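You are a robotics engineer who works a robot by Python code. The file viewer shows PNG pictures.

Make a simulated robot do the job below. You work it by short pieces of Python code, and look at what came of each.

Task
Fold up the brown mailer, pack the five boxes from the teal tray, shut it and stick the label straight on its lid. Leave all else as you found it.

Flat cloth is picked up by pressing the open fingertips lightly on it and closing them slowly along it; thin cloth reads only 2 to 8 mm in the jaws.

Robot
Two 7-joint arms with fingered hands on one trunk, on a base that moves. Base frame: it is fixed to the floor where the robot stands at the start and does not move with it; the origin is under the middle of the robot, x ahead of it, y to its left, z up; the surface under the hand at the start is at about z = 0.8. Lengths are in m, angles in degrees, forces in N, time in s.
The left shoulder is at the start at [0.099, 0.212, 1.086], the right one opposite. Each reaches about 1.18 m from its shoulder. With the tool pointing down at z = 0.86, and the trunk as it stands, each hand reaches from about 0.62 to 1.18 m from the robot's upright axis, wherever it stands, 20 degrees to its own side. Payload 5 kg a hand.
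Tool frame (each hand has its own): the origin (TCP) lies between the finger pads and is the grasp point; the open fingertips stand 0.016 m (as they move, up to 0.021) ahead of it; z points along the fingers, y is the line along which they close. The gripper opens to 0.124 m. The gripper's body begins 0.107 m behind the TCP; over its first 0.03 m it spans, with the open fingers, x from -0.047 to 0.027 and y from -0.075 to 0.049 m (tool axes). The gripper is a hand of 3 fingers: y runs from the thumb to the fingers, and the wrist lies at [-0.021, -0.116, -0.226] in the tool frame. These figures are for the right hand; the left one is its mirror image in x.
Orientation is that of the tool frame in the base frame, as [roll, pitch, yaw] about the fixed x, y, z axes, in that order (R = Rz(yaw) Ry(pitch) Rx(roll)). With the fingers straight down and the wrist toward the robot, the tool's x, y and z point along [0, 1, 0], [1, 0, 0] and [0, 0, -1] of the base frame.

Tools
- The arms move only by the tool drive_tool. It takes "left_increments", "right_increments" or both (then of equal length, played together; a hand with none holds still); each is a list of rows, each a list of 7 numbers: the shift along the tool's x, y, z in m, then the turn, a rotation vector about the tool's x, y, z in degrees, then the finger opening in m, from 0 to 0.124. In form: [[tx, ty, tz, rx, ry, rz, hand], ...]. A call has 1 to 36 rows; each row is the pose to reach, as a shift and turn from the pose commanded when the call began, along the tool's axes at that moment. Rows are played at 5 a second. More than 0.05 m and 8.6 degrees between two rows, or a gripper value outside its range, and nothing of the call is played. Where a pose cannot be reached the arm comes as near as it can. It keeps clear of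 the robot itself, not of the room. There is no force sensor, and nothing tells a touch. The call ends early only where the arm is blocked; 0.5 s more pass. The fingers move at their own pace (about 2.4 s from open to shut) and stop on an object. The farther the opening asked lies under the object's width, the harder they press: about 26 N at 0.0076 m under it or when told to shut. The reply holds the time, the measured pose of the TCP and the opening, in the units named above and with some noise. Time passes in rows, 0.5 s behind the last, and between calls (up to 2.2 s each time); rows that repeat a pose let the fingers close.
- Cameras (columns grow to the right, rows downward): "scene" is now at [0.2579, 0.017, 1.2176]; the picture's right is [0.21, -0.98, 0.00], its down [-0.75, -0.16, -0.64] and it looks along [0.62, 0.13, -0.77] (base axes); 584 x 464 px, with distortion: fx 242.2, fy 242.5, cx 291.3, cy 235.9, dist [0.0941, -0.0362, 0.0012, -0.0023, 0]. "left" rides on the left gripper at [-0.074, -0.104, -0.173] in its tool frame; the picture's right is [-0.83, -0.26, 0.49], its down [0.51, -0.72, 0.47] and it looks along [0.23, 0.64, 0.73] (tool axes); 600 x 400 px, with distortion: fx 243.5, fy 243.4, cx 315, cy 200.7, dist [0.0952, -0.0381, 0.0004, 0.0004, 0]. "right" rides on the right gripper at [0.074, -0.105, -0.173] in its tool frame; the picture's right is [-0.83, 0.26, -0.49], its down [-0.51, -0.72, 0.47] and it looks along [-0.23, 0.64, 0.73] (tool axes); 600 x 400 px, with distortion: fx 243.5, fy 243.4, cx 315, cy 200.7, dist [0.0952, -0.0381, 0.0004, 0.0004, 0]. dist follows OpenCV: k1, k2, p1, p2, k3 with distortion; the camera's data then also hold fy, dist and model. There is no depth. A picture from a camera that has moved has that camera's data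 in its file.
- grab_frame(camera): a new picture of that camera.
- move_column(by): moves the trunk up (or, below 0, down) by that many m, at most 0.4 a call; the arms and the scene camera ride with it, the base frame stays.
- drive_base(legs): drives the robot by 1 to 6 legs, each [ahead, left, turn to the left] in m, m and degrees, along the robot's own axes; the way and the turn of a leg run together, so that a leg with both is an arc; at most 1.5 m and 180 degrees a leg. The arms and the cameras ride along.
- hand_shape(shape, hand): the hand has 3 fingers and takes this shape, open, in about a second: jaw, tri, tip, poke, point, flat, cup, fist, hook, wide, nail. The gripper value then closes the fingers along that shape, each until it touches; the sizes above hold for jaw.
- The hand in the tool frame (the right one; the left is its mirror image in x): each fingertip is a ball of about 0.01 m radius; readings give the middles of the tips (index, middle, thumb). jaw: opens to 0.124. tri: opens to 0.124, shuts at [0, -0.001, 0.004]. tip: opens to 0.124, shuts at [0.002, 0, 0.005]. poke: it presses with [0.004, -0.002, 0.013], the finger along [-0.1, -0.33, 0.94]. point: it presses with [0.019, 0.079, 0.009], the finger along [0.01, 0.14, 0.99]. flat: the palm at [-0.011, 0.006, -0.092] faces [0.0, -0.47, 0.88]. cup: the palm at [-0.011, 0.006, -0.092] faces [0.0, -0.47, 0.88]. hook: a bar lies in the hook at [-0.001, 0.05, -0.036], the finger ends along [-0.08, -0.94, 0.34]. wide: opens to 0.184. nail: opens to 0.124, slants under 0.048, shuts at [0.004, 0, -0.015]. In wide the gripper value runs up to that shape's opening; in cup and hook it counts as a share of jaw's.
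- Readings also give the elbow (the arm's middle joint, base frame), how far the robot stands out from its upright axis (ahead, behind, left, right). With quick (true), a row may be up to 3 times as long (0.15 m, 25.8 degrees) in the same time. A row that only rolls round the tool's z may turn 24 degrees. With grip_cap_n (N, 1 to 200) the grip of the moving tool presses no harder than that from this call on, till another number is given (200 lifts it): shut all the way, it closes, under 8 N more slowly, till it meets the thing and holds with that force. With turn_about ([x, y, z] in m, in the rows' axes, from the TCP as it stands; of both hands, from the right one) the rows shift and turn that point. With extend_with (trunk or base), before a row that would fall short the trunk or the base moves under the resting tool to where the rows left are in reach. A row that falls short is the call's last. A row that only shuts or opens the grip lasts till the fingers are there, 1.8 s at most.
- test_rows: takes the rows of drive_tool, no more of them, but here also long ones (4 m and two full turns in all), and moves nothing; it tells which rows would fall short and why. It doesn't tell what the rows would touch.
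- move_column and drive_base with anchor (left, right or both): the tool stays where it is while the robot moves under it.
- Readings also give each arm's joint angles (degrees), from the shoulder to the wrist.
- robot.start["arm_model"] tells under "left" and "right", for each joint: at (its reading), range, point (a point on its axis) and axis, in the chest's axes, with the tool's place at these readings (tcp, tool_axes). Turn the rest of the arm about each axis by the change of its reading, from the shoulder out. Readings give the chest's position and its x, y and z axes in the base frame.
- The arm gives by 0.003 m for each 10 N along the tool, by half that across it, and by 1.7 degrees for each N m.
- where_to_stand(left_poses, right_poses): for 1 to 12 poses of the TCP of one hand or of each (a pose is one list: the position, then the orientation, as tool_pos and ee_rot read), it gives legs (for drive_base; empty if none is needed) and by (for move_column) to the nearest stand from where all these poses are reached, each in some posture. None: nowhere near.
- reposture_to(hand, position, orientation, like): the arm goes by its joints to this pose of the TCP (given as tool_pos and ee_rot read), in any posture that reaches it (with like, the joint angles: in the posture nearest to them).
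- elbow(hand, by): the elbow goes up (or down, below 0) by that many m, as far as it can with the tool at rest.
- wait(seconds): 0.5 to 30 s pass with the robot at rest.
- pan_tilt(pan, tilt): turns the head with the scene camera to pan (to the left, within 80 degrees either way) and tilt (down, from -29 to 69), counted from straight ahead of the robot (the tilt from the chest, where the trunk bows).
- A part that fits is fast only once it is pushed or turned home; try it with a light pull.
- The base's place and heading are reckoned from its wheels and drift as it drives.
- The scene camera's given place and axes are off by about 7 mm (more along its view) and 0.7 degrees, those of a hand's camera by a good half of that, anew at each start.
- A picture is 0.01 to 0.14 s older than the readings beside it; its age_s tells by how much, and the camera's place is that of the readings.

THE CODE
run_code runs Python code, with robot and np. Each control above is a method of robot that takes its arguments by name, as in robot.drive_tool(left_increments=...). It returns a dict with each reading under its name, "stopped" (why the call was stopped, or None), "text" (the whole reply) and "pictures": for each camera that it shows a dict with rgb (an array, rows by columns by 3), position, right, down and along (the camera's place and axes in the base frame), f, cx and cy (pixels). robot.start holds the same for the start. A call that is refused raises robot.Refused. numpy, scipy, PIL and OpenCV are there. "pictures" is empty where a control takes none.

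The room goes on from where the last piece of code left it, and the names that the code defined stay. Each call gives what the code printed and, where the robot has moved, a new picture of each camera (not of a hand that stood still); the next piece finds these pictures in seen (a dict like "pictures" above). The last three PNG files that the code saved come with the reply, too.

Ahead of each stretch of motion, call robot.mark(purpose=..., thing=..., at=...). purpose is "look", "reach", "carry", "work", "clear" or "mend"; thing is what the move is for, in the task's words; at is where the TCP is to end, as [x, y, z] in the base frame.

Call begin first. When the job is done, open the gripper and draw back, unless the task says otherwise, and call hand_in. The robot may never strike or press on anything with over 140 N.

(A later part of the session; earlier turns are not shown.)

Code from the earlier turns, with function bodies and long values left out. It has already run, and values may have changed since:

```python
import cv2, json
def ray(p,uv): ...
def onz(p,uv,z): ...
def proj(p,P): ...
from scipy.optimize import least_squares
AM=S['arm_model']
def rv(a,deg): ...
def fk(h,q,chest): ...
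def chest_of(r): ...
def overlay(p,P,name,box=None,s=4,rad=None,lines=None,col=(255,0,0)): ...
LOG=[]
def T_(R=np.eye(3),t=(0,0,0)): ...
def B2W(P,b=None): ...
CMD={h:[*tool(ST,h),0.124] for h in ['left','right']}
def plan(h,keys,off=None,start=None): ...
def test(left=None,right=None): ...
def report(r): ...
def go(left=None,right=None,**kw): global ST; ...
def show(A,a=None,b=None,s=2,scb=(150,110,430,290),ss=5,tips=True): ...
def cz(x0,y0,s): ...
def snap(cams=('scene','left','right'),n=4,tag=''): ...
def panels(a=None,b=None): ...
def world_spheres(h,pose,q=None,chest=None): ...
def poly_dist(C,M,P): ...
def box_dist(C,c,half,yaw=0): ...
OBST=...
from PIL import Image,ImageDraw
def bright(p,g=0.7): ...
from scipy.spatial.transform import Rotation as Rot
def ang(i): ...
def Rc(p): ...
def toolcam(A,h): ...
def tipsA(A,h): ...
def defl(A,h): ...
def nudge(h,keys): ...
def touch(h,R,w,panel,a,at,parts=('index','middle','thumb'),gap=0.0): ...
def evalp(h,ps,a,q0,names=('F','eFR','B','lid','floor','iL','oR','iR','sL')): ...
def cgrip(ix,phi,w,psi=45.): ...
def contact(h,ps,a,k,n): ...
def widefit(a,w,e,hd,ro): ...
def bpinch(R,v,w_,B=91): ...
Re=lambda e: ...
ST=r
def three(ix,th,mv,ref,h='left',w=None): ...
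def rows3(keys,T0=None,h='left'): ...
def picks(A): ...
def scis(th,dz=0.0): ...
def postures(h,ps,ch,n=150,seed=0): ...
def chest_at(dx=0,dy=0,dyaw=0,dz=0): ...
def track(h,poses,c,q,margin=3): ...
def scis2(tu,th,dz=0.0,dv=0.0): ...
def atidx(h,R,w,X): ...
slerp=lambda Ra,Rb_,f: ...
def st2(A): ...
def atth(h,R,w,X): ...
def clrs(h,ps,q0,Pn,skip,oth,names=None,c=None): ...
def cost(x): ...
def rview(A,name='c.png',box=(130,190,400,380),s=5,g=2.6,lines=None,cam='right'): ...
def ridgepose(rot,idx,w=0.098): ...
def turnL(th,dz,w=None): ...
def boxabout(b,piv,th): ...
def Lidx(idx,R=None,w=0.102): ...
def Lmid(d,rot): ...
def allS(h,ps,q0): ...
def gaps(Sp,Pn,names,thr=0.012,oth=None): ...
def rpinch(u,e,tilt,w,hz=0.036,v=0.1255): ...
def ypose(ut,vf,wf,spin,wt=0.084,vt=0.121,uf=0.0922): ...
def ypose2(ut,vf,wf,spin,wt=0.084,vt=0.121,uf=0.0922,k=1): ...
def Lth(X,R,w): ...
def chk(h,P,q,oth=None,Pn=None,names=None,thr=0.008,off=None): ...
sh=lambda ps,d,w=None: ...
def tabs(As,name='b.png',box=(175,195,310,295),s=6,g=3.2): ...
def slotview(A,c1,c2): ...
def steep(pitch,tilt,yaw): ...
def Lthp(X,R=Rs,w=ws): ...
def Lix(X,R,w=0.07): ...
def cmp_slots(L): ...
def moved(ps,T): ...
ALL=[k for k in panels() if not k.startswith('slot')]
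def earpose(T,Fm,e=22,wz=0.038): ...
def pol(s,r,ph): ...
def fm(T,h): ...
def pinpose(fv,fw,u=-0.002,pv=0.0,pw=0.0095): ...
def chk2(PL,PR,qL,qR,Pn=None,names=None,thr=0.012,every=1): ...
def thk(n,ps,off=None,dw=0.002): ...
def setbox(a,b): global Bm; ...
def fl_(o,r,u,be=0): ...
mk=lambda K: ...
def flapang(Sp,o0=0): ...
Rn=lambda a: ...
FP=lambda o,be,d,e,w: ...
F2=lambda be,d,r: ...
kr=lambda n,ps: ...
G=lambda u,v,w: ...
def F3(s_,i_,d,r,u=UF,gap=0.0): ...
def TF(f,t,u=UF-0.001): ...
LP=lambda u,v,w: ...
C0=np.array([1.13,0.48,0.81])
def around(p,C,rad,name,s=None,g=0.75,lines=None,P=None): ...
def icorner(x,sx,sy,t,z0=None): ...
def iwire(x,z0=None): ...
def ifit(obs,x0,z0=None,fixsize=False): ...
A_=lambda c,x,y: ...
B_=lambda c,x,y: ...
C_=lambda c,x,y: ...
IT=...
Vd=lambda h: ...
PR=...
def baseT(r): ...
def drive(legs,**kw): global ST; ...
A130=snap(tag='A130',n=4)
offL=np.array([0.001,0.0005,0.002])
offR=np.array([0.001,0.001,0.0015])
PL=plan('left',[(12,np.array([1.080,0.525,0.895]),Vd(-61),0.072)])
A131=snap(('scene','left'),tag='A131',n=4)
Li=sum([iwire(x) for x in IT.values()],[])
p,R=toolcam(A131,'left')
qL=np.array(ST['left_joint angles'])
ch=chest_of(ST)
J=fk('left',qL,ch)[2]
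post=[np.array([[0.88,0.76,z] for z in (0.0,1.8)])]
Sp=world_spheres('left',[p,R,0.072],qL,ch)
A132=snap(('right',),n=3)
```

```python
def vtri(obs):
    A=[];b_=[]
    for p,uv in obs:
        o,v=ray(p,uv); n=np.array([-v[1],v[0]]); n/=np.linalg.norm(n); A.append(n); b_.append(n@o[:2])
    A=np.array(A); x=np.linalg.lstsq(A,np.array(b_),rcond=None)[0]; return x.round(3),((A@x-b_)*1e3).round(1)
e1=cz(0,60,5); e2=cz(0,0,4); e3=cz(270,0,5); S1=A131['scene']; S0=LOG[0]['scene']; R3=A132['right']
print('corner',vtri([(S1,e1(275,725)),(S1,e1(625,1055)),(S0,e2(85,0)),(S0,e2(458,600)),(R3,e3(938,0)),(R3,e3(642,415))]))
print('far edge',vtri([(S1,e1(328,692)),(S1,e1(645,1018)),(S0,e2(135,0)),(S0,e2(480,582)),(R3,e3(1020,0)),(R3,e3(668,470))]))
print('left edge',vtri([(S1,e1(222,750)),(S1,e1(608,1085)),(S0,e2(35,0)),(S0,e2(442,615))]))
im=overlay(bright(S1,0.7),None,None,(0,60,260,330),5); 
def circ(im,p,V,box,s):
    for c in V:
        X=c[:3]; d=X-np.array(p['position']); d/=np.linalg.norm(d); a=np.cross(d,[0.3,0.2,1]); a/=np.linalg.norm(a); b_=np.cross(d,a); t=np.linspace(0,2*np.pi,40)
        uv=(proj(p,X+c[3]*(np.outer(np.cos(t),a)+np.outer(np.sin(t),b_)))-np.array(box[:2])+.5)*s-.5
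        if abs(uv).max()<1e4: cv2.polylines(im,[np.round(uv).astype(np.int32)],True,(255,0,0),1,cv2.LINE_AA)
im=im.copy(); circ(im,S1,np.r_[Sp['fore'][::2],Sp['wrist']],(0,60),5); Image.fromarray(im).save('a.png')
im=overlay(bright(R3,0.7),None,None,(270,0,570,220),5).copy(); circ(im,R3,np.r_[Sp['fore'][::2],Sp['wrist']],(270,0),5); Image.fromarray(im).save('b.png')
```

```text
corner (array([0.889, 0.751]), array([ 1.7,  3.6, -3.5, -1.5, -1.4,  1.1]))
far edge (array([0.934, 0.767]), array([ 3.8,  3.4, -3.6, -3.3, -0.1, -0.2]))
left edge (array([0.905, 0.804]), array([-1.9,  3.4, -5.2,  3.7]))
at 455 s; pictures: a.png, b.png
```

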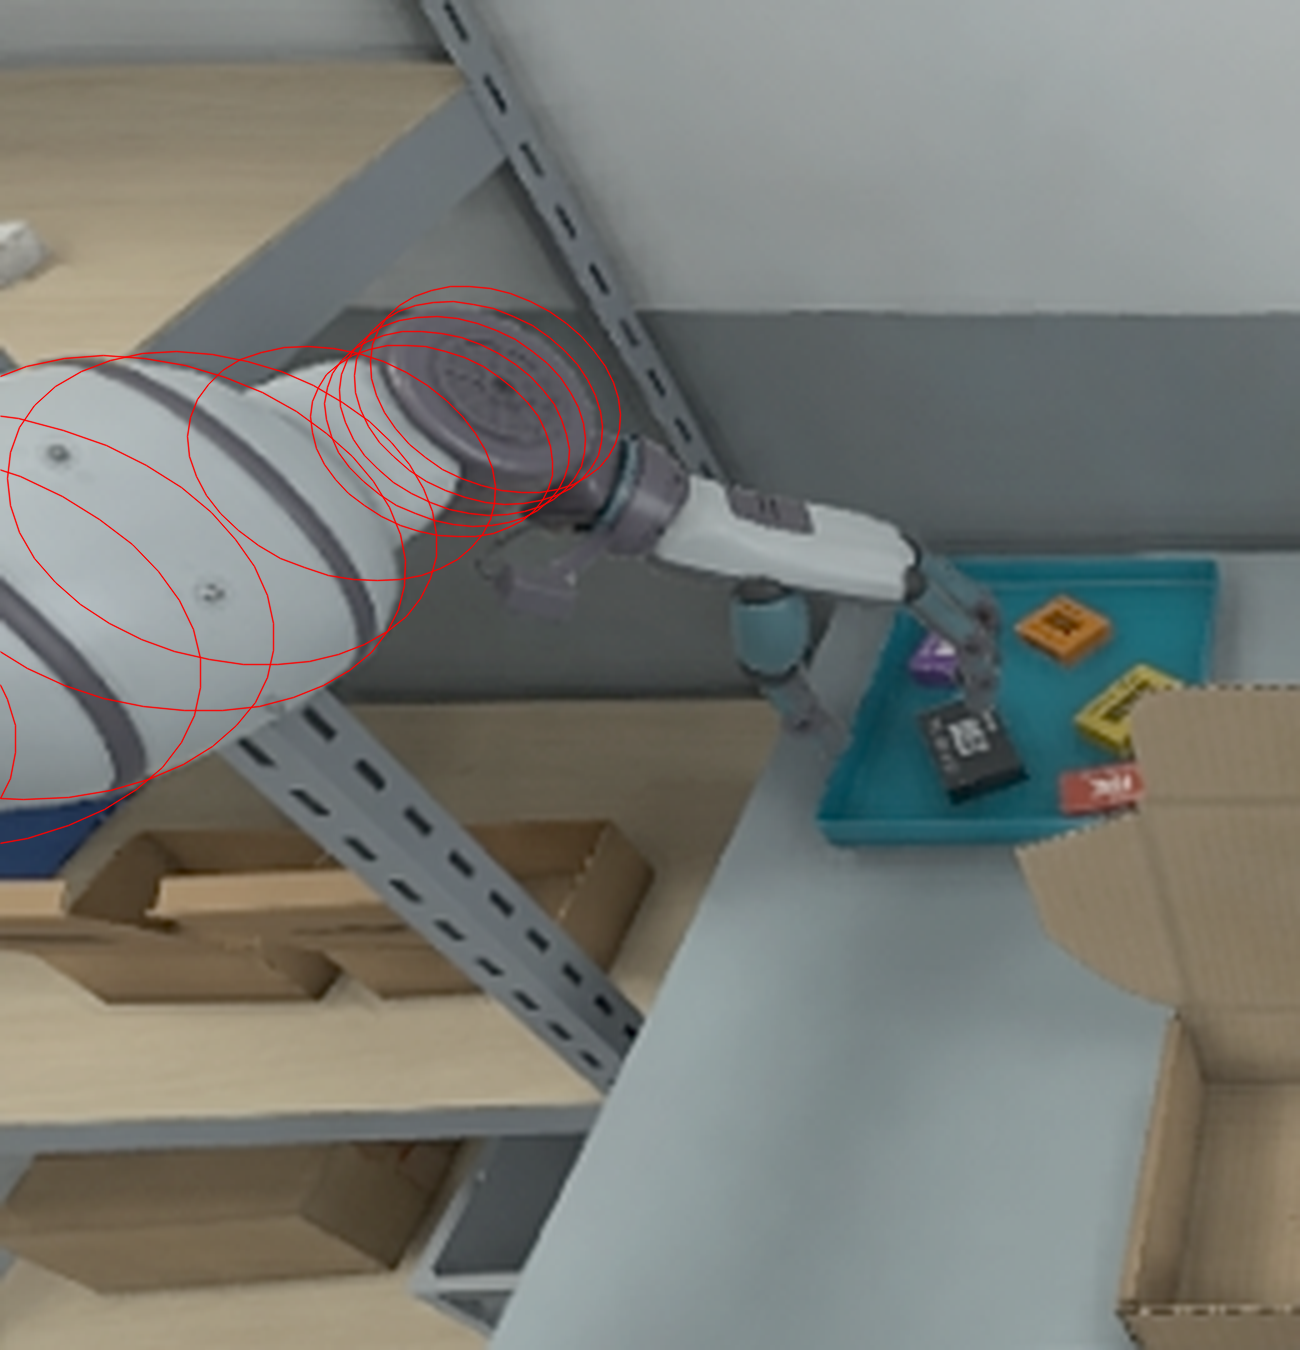

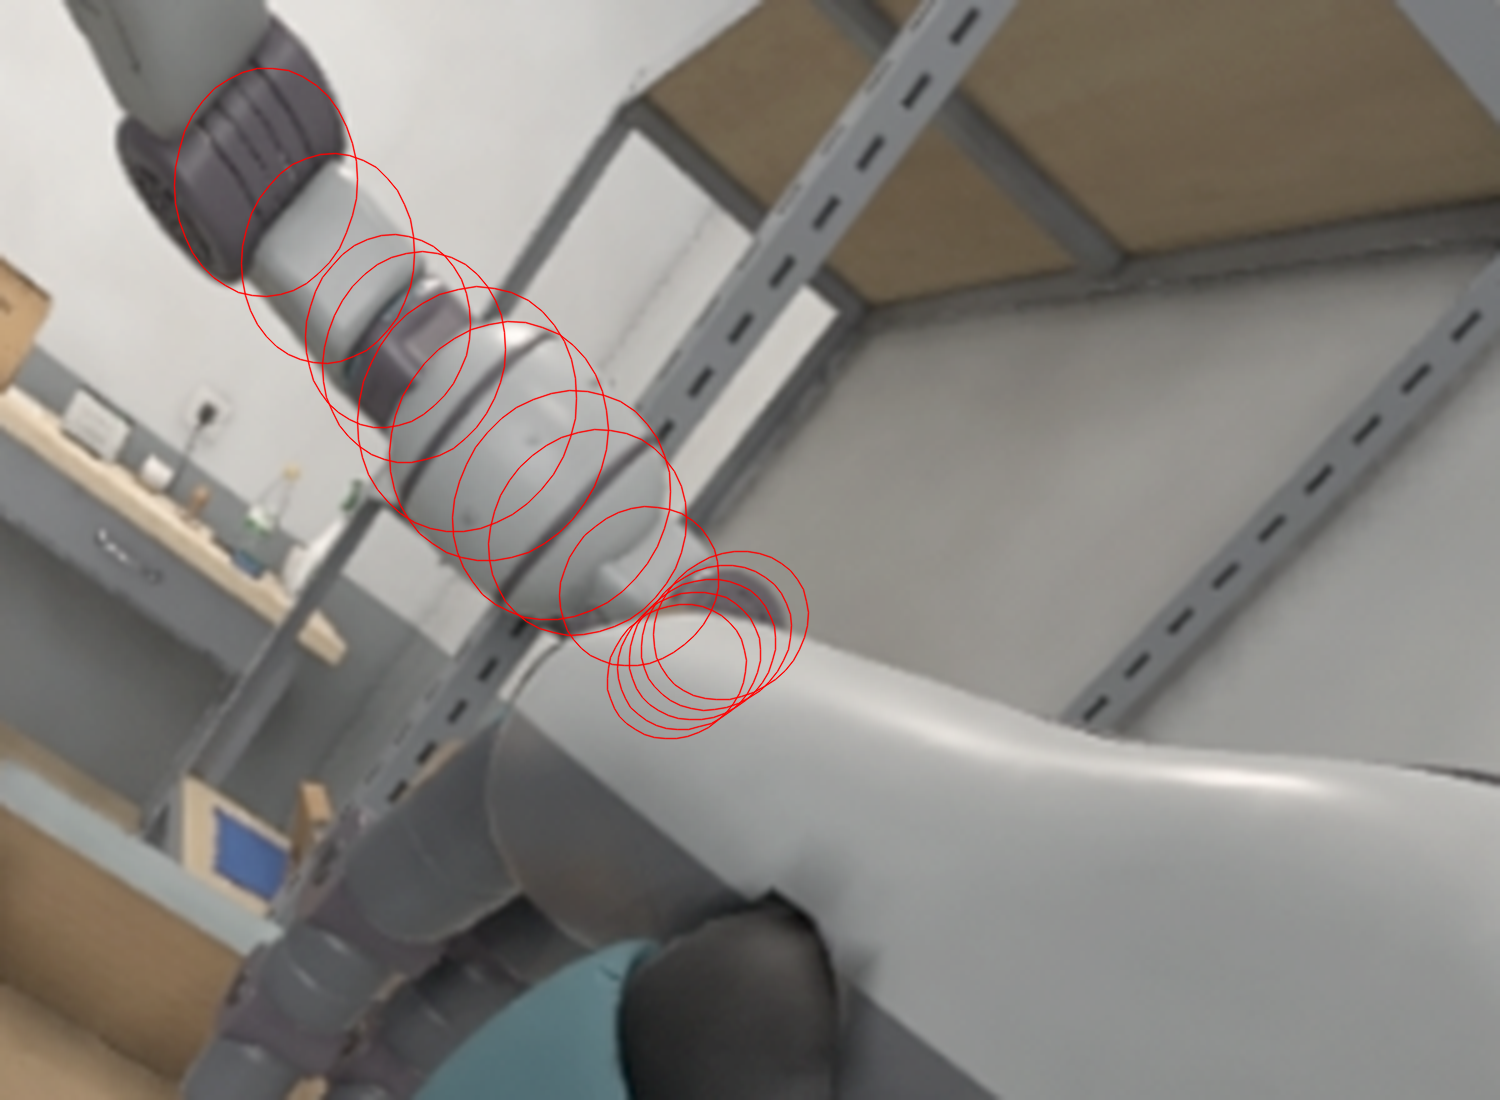

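```python
import inspect
import dis
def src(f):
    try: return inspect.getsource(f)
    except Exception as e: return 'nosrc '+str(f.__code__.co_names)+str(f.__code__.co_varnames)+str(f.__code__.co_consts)
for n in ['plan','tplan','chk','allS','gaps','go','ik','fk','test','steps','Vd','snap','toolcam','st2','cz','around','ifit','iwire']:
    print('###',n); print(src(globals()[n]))
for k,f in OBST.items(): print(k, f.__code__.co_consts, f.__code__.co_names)
print(ST['text'])
```

```text
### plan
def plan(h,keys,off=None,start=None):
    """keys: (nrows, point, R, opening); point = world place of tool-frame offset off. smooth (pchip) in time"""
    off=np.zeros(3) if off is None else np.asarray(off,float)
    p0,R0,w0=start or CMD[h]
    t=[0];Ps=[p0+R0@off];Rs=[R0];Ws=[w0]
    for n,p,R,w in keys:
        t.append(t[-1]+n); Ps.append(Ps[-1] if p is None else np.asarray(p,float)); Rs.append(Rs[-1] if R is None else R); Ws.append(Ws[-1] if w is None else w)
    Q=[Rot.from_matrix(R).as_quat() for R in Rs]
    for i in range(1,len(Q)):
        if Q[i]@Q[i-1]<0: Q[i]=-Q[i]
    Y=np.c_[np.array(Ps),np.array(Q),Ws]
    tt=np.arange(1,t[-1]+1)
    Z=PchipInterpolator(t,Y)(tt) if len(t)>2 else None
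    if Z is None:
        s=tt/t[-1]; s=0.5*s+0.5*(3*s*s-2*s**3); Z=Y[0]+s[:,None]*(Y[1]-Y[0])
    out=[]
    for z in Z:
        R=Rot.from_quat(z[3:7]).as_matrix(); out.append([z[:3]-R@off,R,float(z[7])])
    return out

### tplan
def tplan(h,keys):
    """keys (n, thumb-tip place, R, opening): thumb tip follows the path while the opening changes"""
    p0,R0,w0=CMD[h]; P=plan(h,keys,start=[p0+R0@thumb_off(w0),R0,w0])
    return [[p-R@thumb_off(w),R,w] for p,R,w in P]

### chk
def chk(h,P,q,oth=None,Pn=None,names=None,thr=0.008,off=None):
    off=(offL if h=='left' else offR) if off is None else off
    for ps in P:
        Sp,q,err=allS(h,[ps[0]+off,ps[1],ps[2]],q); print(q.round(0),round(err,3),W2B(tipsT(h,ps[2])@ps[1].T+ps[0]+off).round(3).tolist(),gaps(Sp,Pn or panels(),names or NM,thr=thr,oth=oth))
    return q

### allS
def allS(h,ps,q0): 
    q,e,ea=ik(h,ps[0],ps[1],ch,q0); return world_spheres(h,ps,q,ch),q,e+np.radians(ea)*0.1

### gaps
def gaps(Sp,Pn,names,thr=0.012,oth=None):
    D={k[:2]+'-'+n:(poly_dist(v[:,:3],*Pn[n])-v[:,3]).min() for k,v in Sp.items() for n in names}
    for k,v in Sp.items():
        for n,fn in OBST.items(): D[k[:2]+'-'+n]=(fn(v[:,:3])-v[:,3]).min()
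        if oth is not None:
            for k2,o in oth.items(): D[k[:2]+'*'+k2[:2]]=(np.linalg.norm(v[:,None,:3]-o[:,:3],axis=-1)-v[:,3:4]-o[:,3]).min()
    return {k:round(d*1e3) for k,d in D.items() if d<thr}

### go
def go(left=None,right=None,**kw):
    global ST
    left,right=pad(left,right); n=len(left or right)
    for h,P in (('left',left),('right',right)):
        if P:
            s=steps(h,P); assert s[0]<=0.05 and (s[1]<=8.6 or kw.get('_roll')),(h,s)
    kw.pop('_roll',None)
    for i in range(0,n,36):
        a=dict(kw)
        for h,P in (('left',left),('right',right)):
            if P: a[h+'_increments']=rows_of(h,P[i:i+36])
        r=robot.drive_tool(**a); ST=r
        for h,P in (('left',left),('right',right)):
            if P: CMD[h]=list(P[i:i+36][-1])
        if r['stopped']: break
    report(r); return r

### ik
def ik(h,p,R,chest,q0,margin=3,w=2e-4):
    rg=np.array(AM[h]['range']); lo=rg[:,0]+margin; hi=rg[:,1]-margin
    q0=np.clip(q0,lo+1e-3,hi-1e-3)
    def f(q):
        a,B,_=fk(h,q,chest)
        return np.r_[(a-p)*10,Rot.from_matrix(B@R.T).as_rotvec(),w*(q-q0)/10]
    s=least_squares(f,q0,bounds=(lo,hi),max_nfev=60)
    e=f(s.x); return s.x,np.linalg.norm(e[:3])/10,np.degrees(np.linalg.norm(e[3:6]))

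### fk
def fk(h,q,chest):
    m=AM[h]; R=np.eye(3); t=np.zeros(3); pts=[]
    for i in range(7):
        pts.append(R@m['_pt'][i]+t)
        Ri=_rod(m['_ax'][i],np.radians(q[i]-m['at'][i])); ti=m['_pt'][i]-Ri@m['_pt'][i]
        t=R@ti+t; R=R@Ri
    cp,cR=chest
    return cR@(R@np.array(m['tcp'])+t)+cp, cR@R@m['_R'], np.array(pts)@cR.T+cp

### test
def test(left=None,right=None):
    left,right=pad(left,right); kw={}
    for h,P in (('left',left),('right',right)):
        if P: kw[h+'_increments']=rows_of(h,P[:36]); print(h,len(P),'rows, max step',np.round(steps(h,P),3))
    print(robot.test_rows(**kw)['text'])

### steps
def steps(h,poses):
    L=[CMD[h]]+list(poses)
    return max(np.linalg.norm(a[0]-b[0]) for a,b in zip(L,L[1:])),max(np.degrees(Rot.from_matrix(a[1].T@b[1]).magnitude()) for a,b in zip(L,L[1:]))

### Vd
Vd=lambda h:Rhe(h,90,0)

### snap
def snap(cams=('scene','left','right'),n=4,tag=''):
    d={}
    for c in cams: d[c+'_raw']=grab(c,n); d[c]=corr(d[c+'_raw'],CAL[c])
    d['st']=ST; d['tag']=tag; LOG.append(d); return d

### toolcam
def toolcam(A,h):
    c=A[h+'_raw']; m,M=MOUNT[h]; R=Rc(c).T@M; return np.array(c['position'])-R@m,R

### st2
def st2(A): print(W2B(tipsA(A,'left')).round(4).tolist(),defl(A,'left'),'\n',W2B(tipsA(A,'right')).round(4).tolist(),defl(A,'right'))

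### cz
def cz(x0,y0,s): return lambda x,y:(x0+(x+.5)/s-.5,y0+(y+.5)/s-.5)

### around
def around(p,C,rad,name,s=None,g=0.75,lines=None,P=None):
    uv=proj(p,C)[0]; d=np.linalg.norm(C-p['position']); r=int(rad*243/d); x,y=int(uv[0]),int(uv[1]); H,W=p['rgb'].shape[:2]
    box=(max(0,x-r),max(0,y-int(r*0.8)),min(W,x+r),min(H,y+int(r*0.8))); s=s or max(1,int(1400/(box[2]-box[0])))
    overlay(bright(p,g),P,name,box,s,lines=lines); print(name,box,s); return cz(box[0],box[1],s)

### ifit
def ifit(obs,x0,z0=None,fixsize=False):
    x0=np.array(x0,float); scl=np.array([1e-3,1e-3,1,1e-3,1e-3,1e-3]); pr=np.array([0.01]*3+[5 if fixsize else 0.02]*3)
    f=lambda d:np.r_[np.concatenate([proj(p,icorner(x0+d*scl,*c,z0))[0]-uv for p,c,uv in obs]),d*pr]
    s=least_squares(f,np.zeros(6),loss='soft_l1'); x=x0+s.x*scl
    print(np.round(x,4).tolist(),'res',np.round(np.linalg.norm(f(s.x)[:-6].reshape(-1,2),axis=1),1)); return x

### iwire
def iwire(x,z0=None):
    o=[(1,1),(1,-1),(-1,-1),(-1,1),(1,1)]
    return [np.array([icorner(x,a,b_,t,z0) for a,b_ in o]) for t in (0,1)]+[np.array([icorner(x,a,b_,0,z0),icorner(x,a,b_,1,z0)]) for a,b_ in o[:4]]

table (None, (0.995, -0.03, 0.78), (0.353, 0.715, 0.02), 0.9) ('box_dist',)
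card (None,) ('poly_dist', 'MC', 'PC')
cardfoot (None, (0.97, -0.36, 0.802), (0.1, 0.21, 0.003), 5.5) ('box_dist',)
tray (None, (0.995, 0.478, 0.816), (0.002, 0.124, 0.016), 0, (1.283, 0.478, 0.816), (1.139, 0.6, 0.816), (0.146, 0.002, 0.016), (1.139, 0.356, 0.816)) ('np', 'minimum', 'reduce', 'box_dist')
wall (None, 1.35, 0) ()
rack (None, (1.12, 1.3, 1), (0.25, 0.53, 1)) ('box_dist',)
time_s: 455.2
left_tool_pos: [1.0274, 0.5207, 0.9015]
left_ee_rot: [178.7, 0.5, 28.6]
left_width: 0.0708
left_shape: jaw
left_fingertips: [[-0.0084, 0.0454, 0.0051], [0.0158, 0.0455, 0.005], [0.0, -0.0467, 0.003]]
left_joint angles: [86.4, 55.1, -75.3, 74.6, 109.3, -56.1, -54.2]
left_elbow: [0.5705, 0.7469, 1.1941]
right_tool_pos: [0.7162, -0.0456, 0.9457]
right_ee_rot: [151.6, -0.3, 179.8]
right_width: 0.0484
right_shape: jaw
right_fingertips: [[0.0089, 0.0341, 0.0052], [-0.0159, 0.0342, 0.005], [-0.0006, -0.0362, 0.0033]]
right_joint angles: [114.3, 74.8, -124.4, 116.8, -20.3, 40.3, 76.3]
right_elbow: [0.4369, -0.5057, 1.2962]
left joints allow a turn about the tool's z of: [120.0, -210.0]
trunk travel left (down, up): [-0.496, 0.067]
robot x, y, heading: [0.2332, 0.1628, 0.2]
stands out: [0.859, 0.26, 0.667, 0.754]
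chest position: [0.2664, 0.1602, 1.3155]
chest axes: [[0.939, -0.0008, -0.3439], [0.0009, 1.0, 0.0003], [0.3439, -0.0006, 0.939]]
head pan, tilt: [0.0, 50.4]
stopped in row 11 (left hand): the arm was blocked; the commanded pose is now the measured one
at 455 s; pictures: none, as the robot has not moved
```

```python
OBST['rack']=lambda P: box_dist(P,(1.13,1.275,1),(0.25,0.53,1))   # x>=0.88, y>=0.745
ch=chest_of(ST)
qL=np.array(ST['left_joint angles']); qR=np.array(ST['right_joint angles'])
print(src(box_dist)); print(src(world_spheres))
def selfmotion(h,p,R,q0,dz,n=8):
    q=q0.copy(); out=[]
    e0=fk(h,q,ch)[2][3]
    rg=np.array(AM[h]['range']); lo=rg[:,0]+3; hi=rg[:,1]-3
    for s in np.linspace(0,1,n+1)[1:]:
        zt=e0[2]+dz*s
        def f(x):
            a,B,pts=fk(h,x,ch)
            return np.r_[(a-p)*10,Rot.from_matrix(B@R.T).as_rotvec(),(pts[3][2]-zt)*3,1e-4*(x-q)]
        q=least_squares(f,np.clip(q,lo+.01,hi-.01),bounds=(lo,hi)).x
        out.append(q.copy())
    return out
print(fk('left',qL,ch)[2].round(3))
print(AM['left']['range'])
p,R,w=CMD['left']
for q in [qL]+selfmotion('left',p+offL,R,qL,-0.3,10):
    Sp=world_spheres('left',[p+offL,R,w],q,ch)
    print(q.round(0),fk('left',q,ch)[2][3].round(3),gaps(Sp,panels(),ALL,thr=0.08))
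```

```text
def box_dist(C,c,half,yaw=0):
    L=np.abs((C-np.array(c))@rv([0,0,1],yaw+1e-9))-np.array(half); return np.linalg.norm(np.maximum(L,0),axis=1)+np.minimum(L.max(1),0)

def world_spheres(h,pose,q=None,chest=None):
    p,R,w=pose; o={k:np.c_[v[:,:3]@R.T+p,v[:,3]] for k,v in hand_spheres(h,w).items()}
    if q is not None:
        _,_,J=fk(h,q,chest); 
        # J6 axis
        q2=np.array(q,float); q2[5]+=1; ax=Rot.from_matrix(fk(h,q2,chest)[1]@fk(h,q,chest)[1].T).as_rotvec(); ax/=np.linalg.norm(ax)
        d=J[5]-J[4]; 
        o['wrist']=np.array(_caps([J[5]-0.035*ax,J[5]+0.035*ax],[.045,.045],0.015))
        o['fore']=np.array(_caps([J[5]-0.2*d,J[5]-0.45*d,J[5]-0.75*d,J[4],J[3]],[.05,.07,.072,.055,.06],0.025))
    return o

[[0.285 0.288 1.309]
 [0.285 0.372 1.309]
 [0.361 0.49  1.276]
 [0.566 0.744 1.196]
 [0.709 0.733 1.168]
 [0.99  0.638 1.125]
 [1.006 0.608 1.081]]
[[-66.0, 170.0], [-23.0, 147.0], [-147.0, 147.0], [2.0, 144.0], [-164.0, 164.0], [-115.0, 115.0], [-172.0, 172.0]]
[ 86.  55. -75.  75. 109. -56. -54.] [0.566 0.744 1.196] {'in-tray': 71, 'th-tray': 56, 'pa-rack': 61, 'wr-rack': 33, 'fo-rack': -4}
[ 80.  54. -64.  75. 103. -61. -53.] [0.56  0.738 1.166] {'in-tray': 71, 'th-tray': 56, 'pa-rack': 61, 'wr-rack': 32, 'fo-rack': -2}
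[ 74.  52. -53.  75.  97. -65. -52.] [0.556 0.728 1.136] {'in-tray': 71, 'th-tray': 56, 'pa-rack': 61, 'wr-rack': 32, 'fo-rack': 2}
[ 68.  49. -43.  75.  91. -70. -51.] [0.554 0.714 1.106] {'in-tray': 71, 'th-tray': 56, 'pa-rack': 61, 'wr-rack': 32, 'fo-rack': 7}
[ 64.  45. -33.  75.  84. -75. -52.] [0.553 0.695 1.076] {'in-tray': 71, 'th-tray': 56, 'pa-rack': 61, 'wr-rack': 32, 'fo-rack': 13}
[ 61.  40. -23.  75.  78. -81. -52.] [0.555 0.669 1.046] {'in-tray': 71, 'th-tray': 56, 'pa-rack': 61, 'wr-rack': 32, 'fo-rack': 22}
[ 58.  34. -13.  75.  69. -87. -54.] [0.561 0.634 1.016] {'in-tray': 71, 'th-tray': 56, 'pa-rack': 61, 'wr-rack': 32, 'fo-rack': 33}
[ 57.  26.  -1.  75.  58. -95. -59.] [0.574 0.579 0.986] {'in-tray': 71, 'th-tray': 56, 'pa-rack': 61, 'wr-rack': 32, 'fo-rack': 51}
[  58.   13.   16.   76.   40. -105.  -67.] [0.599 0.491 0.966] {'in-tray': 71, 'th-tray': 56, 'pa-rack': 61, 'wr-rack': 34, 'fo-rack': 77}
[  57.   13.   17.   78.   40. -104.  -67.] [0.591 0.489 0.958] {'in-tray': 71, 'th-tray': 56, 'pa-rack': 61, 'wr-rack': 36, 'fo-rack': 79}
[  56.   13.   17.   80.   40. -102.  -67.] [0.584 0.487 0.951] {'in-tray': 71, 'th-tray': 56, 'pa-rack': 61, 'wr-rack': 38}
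at 455 s; pictures: none, as the robot has not moved
```

```python
robot.mark(purpose='mend',thing='left elbow clear of the rack, hand over the black box',at=[1.027,0.521,0.902])
r=robot.elbow(hand='left',by=-0.19); ST=r; print(r['text'])
ch=chest_of(ST); qL=np.array(ST['left_joint angles'])
A132=snap(n=6)
p,R=toolcam(A132,'left'); print(p,R.round(3))
print(gaps(world_spheres('left',[p,R,0.072],qL,ch),panels(),ALL,thr=0.08))
L=[l for k in IT for l in iwire(IT[k])]
overlay(bright(A132['left'],0.75),None,'l.png',(150,0,500,400),3,lines=L)
```

```text
time_s: 457.7
left_tool_pos: [1.0277, 0.5218, 0.9011]
left_ee_rot: [178.6, 0.6, 28.7]
left_width: 0.0709
left_shape: jaw
left_fingertips: [[-0.0084, 0.0454, 0.0051], [0.0158, 0.0455, 0.005], [0.0, -0.0467, 0.003]]
left_joint angles: [58.0, 32.8, -11.2, 74.6, 67.6, -88.3, -55.1]
left_elbow: [0.5632, 0.625, 1.0107]
right_tool_pos: [0.7165, -0.0452, 0.9459]
right_ee_rot: [151.6, -0.3, 179.8]
right_width: 0.0484
right_shape: jaw
right_fingertips: [[0.0089, 0.0341, 0.0052], [-0.0159, 0.0342, 0.005], [-0.0006, -0.0362, 0.0033]]
right_joint angles: [114.3, 74.9, -124.4, 116.9, -20.3, 40.3, 76.3]
right_elbow: [0.4383, -0.5065, 1.2969]
trunk travel left (down, up): [-0.496, 0.067]
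robot x, y, heading: [0.2332, 0.1628, 0.2]
stands out: [0.859, 0.26, 0.582, 0.753]
chest position: [0.2666, 0.1608, 1.3155]
chest axes: [[0.9389, -0.0009, -0.3442], [0.0009, 1.0, -0.0002], [0.3442, -0.0001, 0.9389]]
head pan, tilt: [0.0, 50.4]
[1.0277 0.5214 0.9022] [[ 0.877  0.48   0.003]
 [ 0.48  -0.877 -0.024]
 [-0.009  0.023 -1.   ]]
{'in-tray': 71, 'th-tray': 55, 'pa-rack': 61, 'wr-rack': 31, 'fo-rack': 35}
at 458 s; pictures: scene, l.png
```

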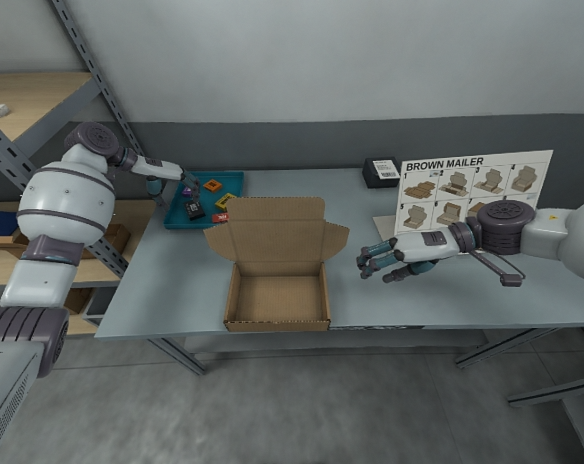

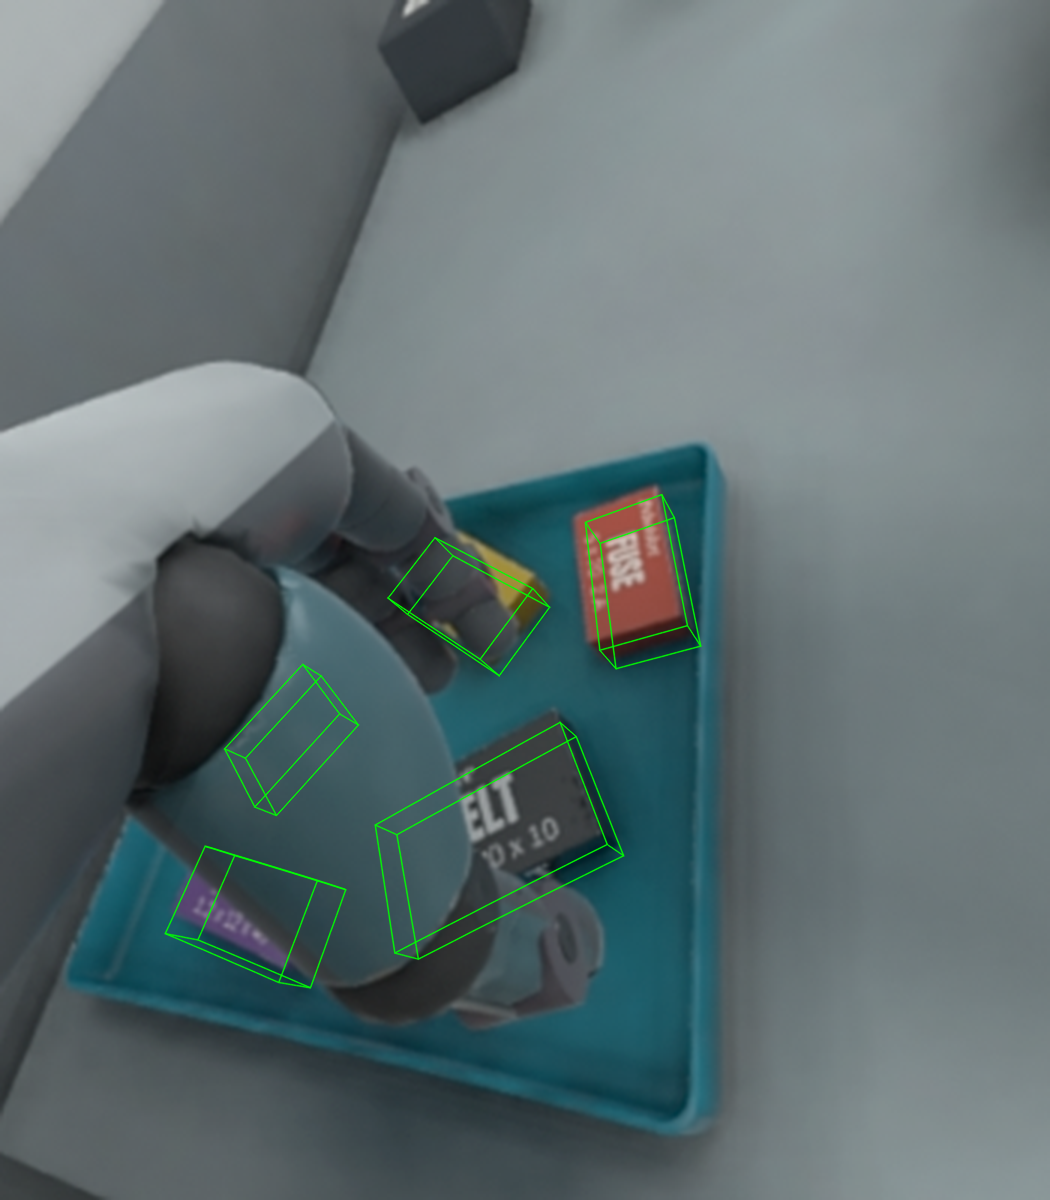

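```python
c=cz(150,0,3); pl=A132['left']
for nm,uv,z in [('bl nr',(556,711),.819),('bl nl',(603,836),.819),('r1',(573,515),.821),('r2',(656,487),.821),('r3',(684,618),.821),('r4',(589,645),.821),('tray nr',(705,450),.832),('tray nl',(688,1120),.832),('tray fl',(75,982),.832)]:
    print(nm,onz(pl,c(*uv),z).round(4))
for k in ['black','red']:
    print(k,[icorner(IT[k],a,b,1).round(4).tolist() for a,b in [(1,1),(1,-1),(-1,-1),(-1,1)]])
f=around(A132['scene'],np.array([1.13,0.48,0.81]),0.2,'s.png',lines=L)
```

```text
bl nr [1.0581 0.4723 0.819 ]
bl nl [1.0318 0.5207 0.819 ]
r1 [1.0638 0.3727 0.821 ]
r2 [1.0237 0.3651 0.821 ]
r3 [1.0065 0.4346 0.821 ]
r4 [1.0462 0.4437 0.821 ]
tray nr [0.999  0.3593 0.832 ]
tray nl [0.9939 0.5948 0.832 ]
tray fl [1.2752 0.6015 0.832 ]
black [[1.1123, 0.569, 0.819], [1.138, 0.5226, 0.819], [1.0557, 0.477, 0.819], [1.03, 0.5234, 0.819]]
red [[1.0569, 0.3781, 0.821], [1.0208, 0.3697, 0.821], [1.0051, 0.4379, 0.821], [1.0412, 0.4463, 0.821]]
s.png (160, 163, 254, 237) 14
at 458 s; pictures: s.png
```

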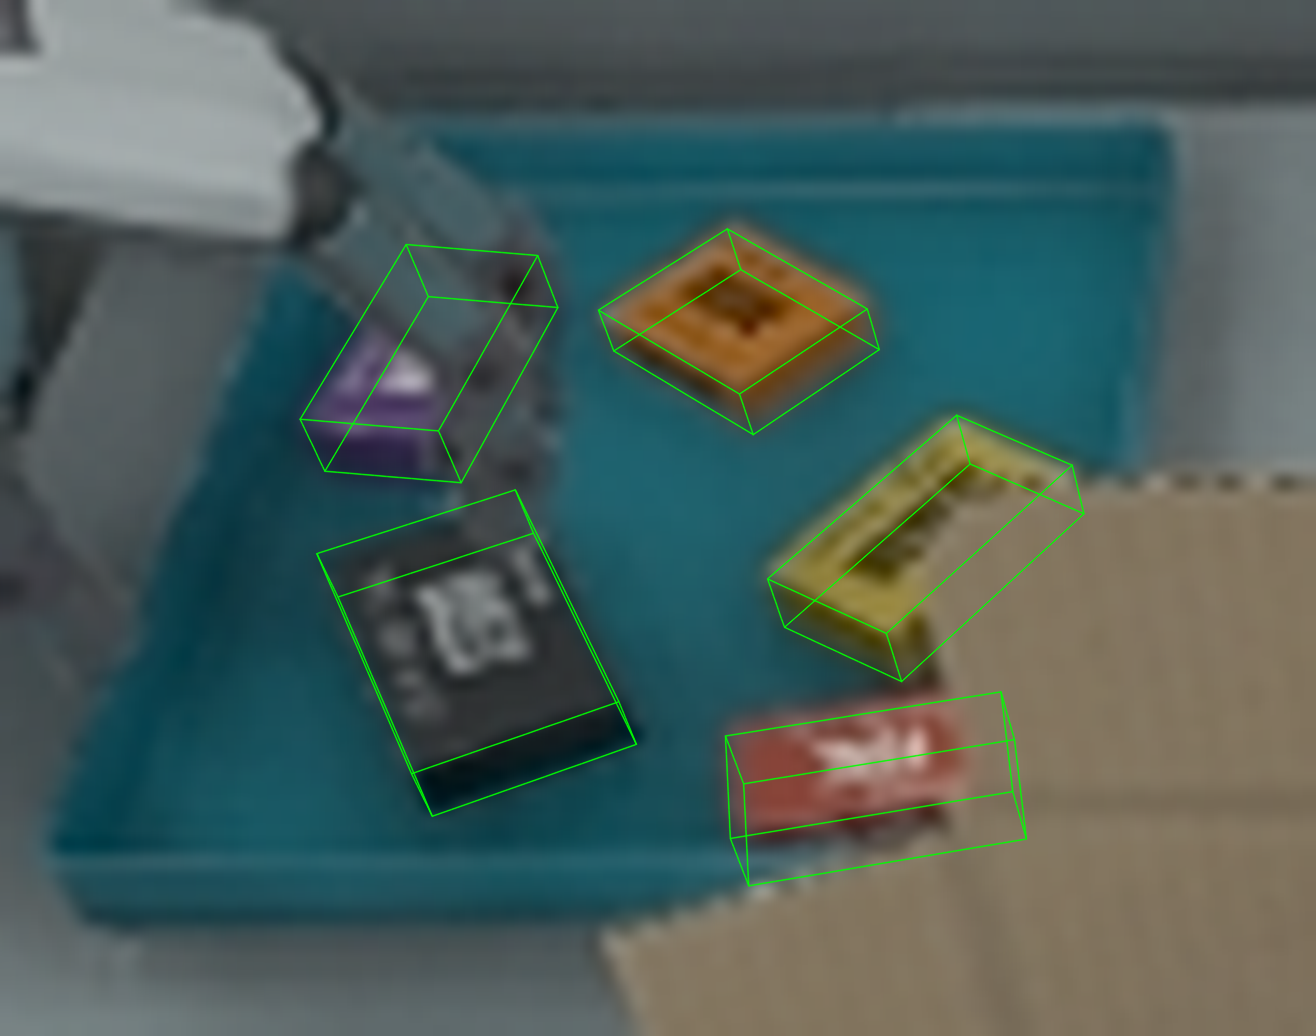

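```python
IT['black']=np.array([1.086,0.519,28.6,0.094,0.055,0.016]); IT['red']=np.array([1.035,0.404,-77,0.072,0.041,0.018])
for k in ['yellow','orange','purple']: IT[k][:2]+=[0.002,-0.003]
def itemdist(C,k):
    x=IT[k]; return box_dist(C,(x[0],x[1],0.803+x[5]/2),(x[3]/2,x[4]/2,x[5]/2),x[2])
INTRAY=set(IT)
def chkI(h,P,q,skip=(),thr=0.025,thri=0.008,every=1,Pn=None):
    off=offL if h=='left' else offR; Pn=Pn or panels()
    for i,ps in enumerate(P):
        Sp,q,err=allS(h,[ps[0]+off,ps[1],ps[2]],q)
        if i%every and i<len(P)-1: continue
        g=gaps(Sp,Pn,ALL,thr=thr)
        g={k:v for k,v in g.items() if not (k[:2] in('in','mi','th') and v>thri*1e3)}
        for k in INTRAY-set(skip):
            for n,v in Sp.items():
                d=(itemdist(v[:,:3],k)-v[:,3]).min()
                if d<thri: g[n[:2]+'-'+k]=round(d*1e3)
        print(i,q.round(0).astype(int).tolist(),round(err,3),(ps[0]+off).round(3).tolist(),'el',fk(h,q,ch)[2][3].round(2).tolist(),g)
    return q
G=np.array([1.086,0.519,0.819])-offL
P=plan('left',[(4,G+[-0.004,0,0.035],Vd(-61.4),0.078),(4,G,Vd(-61.4),0.078)])
chkI('left',P,qL,thr=0.04); test(P)
```

```text
0 [60, 31, -13, 70, 66, -87, -57] 0.0 [1.046, 0.521, 0.889] el [0.58, 0.62, 1.02] {'wr-rack': 35, 'fo-rack': 39}
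1 [62, 30, -14, 66, 65, -86, -59] 0.0 [1.064, 0.52, 0.877] el [0.59, 0.61, 1.02] {'wr-rack': 37}
2 [64, 29, -15, 62, 65, -85, -61] 0.0 [1.076, 0.519, 0.865] el [0.6, 0.6, 1.03] {'wr-rack': 39}
3 [64, 28, -15, 60, 64, -84, -63] 0.0 [1.082, 0.519, 0.854] el [0.61, 0.59, 1.03] {'wr-rack': 40}
4 [64, 28, -15, 58, 64, -83, -64] 0.0 [1.084, 0.519, 0.844] el [0.61, 0.59, 1.03] {'wr-rack': 40}
5 [64, 28, -15, 57, 64, -82, -65] 0.0 [1.085, 0.519, 0.835] el [0.61, 0.59, 1.03] {'wr-rack': 40}
6 [64, 27, -15, 56, 64, -82, -65] 0.0 [1.086, 0.519, 0.826] el [0.61, 0.58, 1.03] {'wr-rack': 40}
7 [64, 27, -15, 55, 64, -81, -66] 0.0 [1.086, 0.519, 0.819] el [0.61, 0.58, 1.02] {'in-table': 4, 'mi-table': 4, 'th-table': 4, 'wr-rack': 40}
left 8 rows, max step [0.024 0.491]
every row is in reach
left fingertips at the last pose, as now bent (base frame): [[1.101, 0.476, 0.813], [1.122, 0.487, 0.813], [1.064, 0.56, 0.815]]
at 458 s; pictures: scene
```

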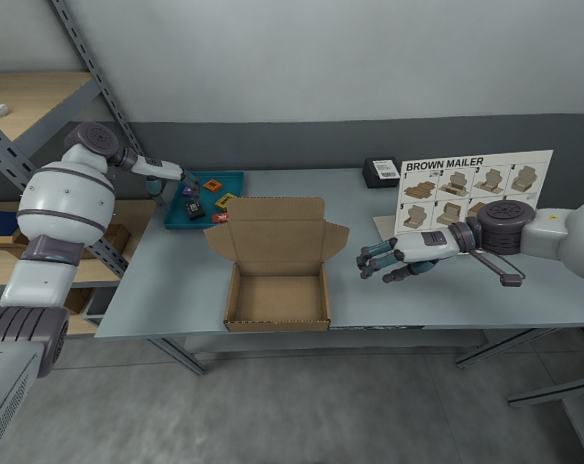

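```python
robot.mark(purpose='reach',thing='black box in the teal tray',at=(G+offL).round(3).tolist())
P=P+[[G,Vd(-61.4),0.045]]
r=go(P,grip_cap_n=12)
qL=np.array(ST['left_joint angles']); ch=chest_of(ST); print(qL,ST['left_elbow'],ST['left_width'])
A133=snap(('scene','left'),n=4)
overlay(bright(A133['left'],0.75),None,'l.png',(150,100,500,400),3,lines=iwire(IT['black']))
```

```text
left pos [1.086  0.517  0.8202] err mm [ 1.  -1.5  3.2] rot err [-0.1 -0.  -0.1] w 0.0553 jaw q [ 64.  27. -15.  55.  64. -81. -66.] elb [0.61 0.58 1.03]
right pos [ 0.716  -0.0455  0.9458] err mm [-0.3  3.3  1.8] rot err [ 0.4  0.2 -0.3] w 0.0484 jaw q [ 114.   75. -124.  117.  -20.   40.   76.] elb [ 0.44 -0.5   1.3 ]
t 460.4 stopped None
["left joints allow a turn about the tool's z of: [40.0, -200.0]"]
[ 64.4  27.2 -15.3  55.   64.  -81.  -66.1] [0.608, 0.5809, 1.0273] 0.0553
at 460 s; pictures: scene, left, l.png
```

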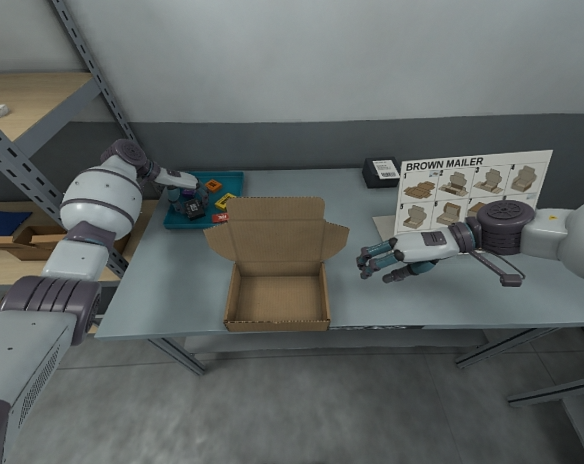

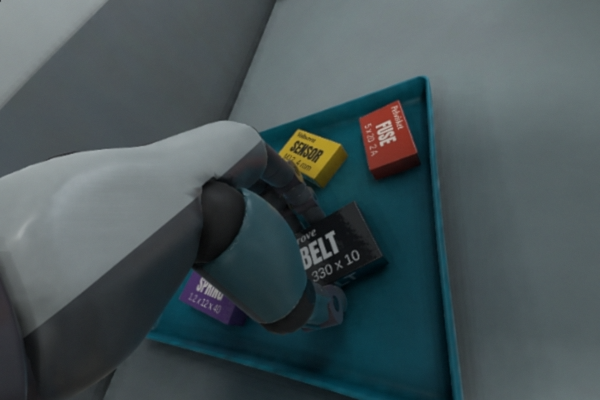

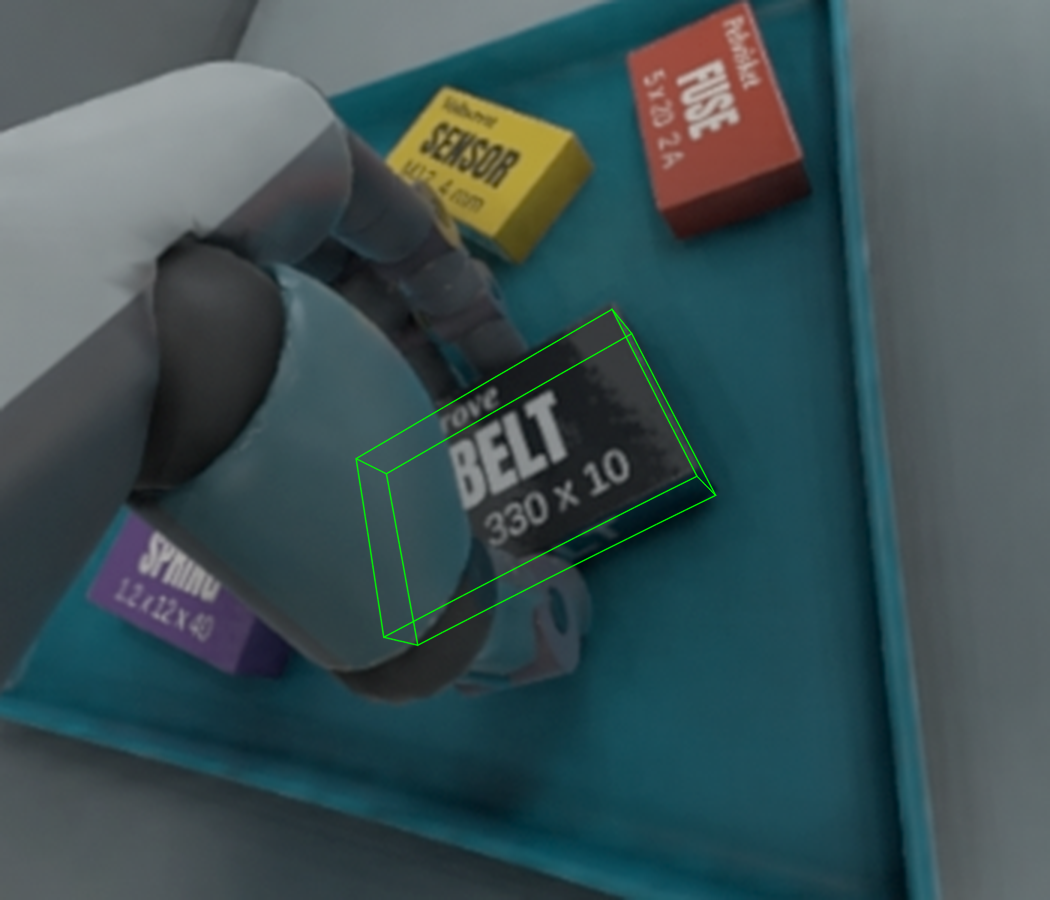

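```python
def held_pts(L,W,H,along):  # tool-frame points on the held box; along=True if the pinch runs along its length
    ax,ay=(W,L) if along else (L,W)
    return np.array([[sx*ax/2,sy*ay/2,z] for sx in np.linspace(-1,1,5) for sy in np.linspace(-1,1,5) for z in (0.017,0.017-H)])
def chkH(P,pts,off=None,thr=0.012):
    off=offL if off is None else off; Pn=panels()
    for i,(p,R,w) in enumerate(P):
        C=pts@R.T+p+off; g={n:round(poly_dist(C,*Pn[n]).min()*1e3) for n in ALL}; g['tray']=round(OBST['tray'](C).min()*1e3)
        g={k:v for k,v in g.items() if v<thr*1e3}
        if g: print('held',i,g)
def BW(u,v,z): 
    p=B2W(np.array([u,v,0.0])); p=np.ravel(p).copy(); p[2]=z; return p-offL
T=BW(0.012,-0.04,0.8205)
P=plan('left',[(4,[1.075,0.515,0.875],Vd(-61),None),(5,[0.92,0.49,0.915],Vd(-62),None),(5,[0.745,0.44,0.92],Vd(-75),None),(5,[0.715,0.27,0.92],Vd(-88),None),(4,T+[-0.003,0.008,0.075],Vd(-90),None),(5,T,Vd(-90),None)])
chkI('left',P,qL,skip=['black']); chkH(P,held_pts(.094,.055,.016,False)); test(P)
```

```text
0 [64, 28, -15, 57, 64, -82, -64] 0.0 [1.085, 0.519, 0.836] el [0.61, 0.59, 1.03] {}
1 [64, 28, -15, 59, 64, -83, -63] 0.0 [1.083, 0.518, 0.851] el [0.61, 0.59, 1.03] {}
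2 [64, 29, -15, 61, 64, -84, -61] 0.0 [1.08, 0.517, 0.865] el [0.61, 0.59, 1.03] {}
3 [64, 29, -15, 63, 64, -85, -60] 0.0 [1.076, 0.516, 0.877] el [0.6, 0.6, 1.03] {}
4 [62, 30, -14, 67, 65, -86, -58] 0.0 [1.062, 0.513, 0.888] el [0.59, 0.6, 1.02] {}
5 [59, 32, -13, 74, 66, -88, -54] 0.0 [1.034, 0.509, 0.898] el [0.57, 0.62, 1.01] {}
6 [54, 34, -12, 83, 68, -89, -50] 0.0 [0.997, 0.503, 0.907] el [0.54, 0.64, 1.0] {}
7 [50, 36, -10, 90, 69, -89, -47] 0.0 [0.957, 0.497, 0.913] el [0.51, 0.65, 0.99] {}
8 [45, 38, -8, 97, 70, -90, -44] 0.0 [0.921, 0.49, 0.917] el [0.48, 0.66, 0.98] {}
9 [41, 39, -6, 103, 71, -90, -43] 0.0 [0.883, 0.484, 0.919] el [0.45, 0.67, 0.97] {}
10 [36, 41, -4, 109, 73, -90, -42] 0.0 [0.841, 0.476, 0.92] el [0.42, 0.68, 0.97] {}
11 [31, 42, -2, 115, 75, -91, -42] 0.0 [0.799, 0.466, 0.921] el [0.39, 0.69, 0.97] {}
12 [28, 43, 0, 119, 77, -92, -43] 0.0 [0.765, 0.455, 0.922] el [0.37, 0.7, 0.96] {}
13 [26, 43, -1, 121, 78, -92, -44] 0.0 [0.746, 0.44, 0.922] el [0.36, 0.7, 0.96] {}
14 [27, 42, -3, 123, 77, -93, -43] 0.0 [0.736, 0.418, 0.922] el [0.36, 0.69, 0.96] {}
15 [29, 40, -6, 125, 76, -94, -42] 0.0 [0.728, 0.384, 0.922] el [0.38, 0.68, 0.95] {}
16 [31, 38, -11, 126, 75, -95, -41] 0.0 [0.722, 0.345, 0.922] el [0.39, 0.66, 0.94] {}
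17 [34, 35, -15, 127, 72, -96, -39] 0.0 [0.717, 0.305, 0.922] el [0.41, 0.64, 0.93] {}
18 [36, 32, -19, 127, 70, -96, -38] 0.0 [0.716, 0.27, 0.922] el [0.43, 0.62, 0.92] {}
19 [38, 29, -23, 126, 67, -96, -36] 0.0 [0.717, 0.237, 0.92] el [0.44, 0.59, 0.91] {}
20 [39, 26, -26, 125, 64, -96, -35] 0.0 [0.72, 0.203, 0.913] el [0.46, 0.57, 0.91] {}
21 [40, 24, -29, 124, 62, -96, -35] 0.0 [0.723, 0.175, 0.905] el [0.47, 0.55, 0.9] {'wr-tuck': 13}
22 [40, 23, -30, 122, 60, -95, -35] 0.0 [0.725, 0.162, 0.896] el [0.47, 0.54, 0.9] {'wr-tuck': 6}
23 [39, 23, -31, 122, 60, -94, -36] 0.0 [0.726, 0.159, 0.885] el [0.46, 0.54, 0.9] {'wr-tuck': 4}
24 [39, 22, -31, 121, 59, -93, -37] 0.0 [0.727, 0.157, 0.872] el [0.46, 0.54, 0.89] {'wr-lid': 21, 'wr-tuck': 3}
25 [38, 22, -32, 120, 58, -92, -38] 0.0 [0.727, 0.155, 0.857] el [0.45, 0.54, 0.89] {'wr-lid': 10, 'wr-tuck': 1, 'wr-dL': 19}
26 [37, 23, -32, 118, 57, -90, -40] 0.0 [0.728, 0.154, 0.839] el [0.44, 0.54, 0.89] {'mi-sR': 8, 'mi-iR': 8, 'wr-lid': 1, 'wr-tuck': -1, 'wr-dL': 10}
27 [36, 23, -33, 117, 57, -88, -41] 0.0 [0.728, 0.154, 0.82] el [0.44, 0.54, 0.88] {'in-floor': 3, 'mi-floor': 3, 'mi-sR': 6, 'mi-iR': 5, 'th-floor': 3, 'wr-lid': -2, 'wr-tuck': -2, 'wr-dL': 4, 'in-table': 5, 'mi-table': 5, 'th-table': 6}
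held 27 {'floor': 1}
left 28 rows, max step [0.044 3.31 ]
every row is in reach
left fingertips at the last pose, as now bent (base frame): [[0.719, 0.118, 0.815], [0.743, 0.119, 0.815], [0.728, 0.193, 0.816]]
at 460 s; pictures: scene
```

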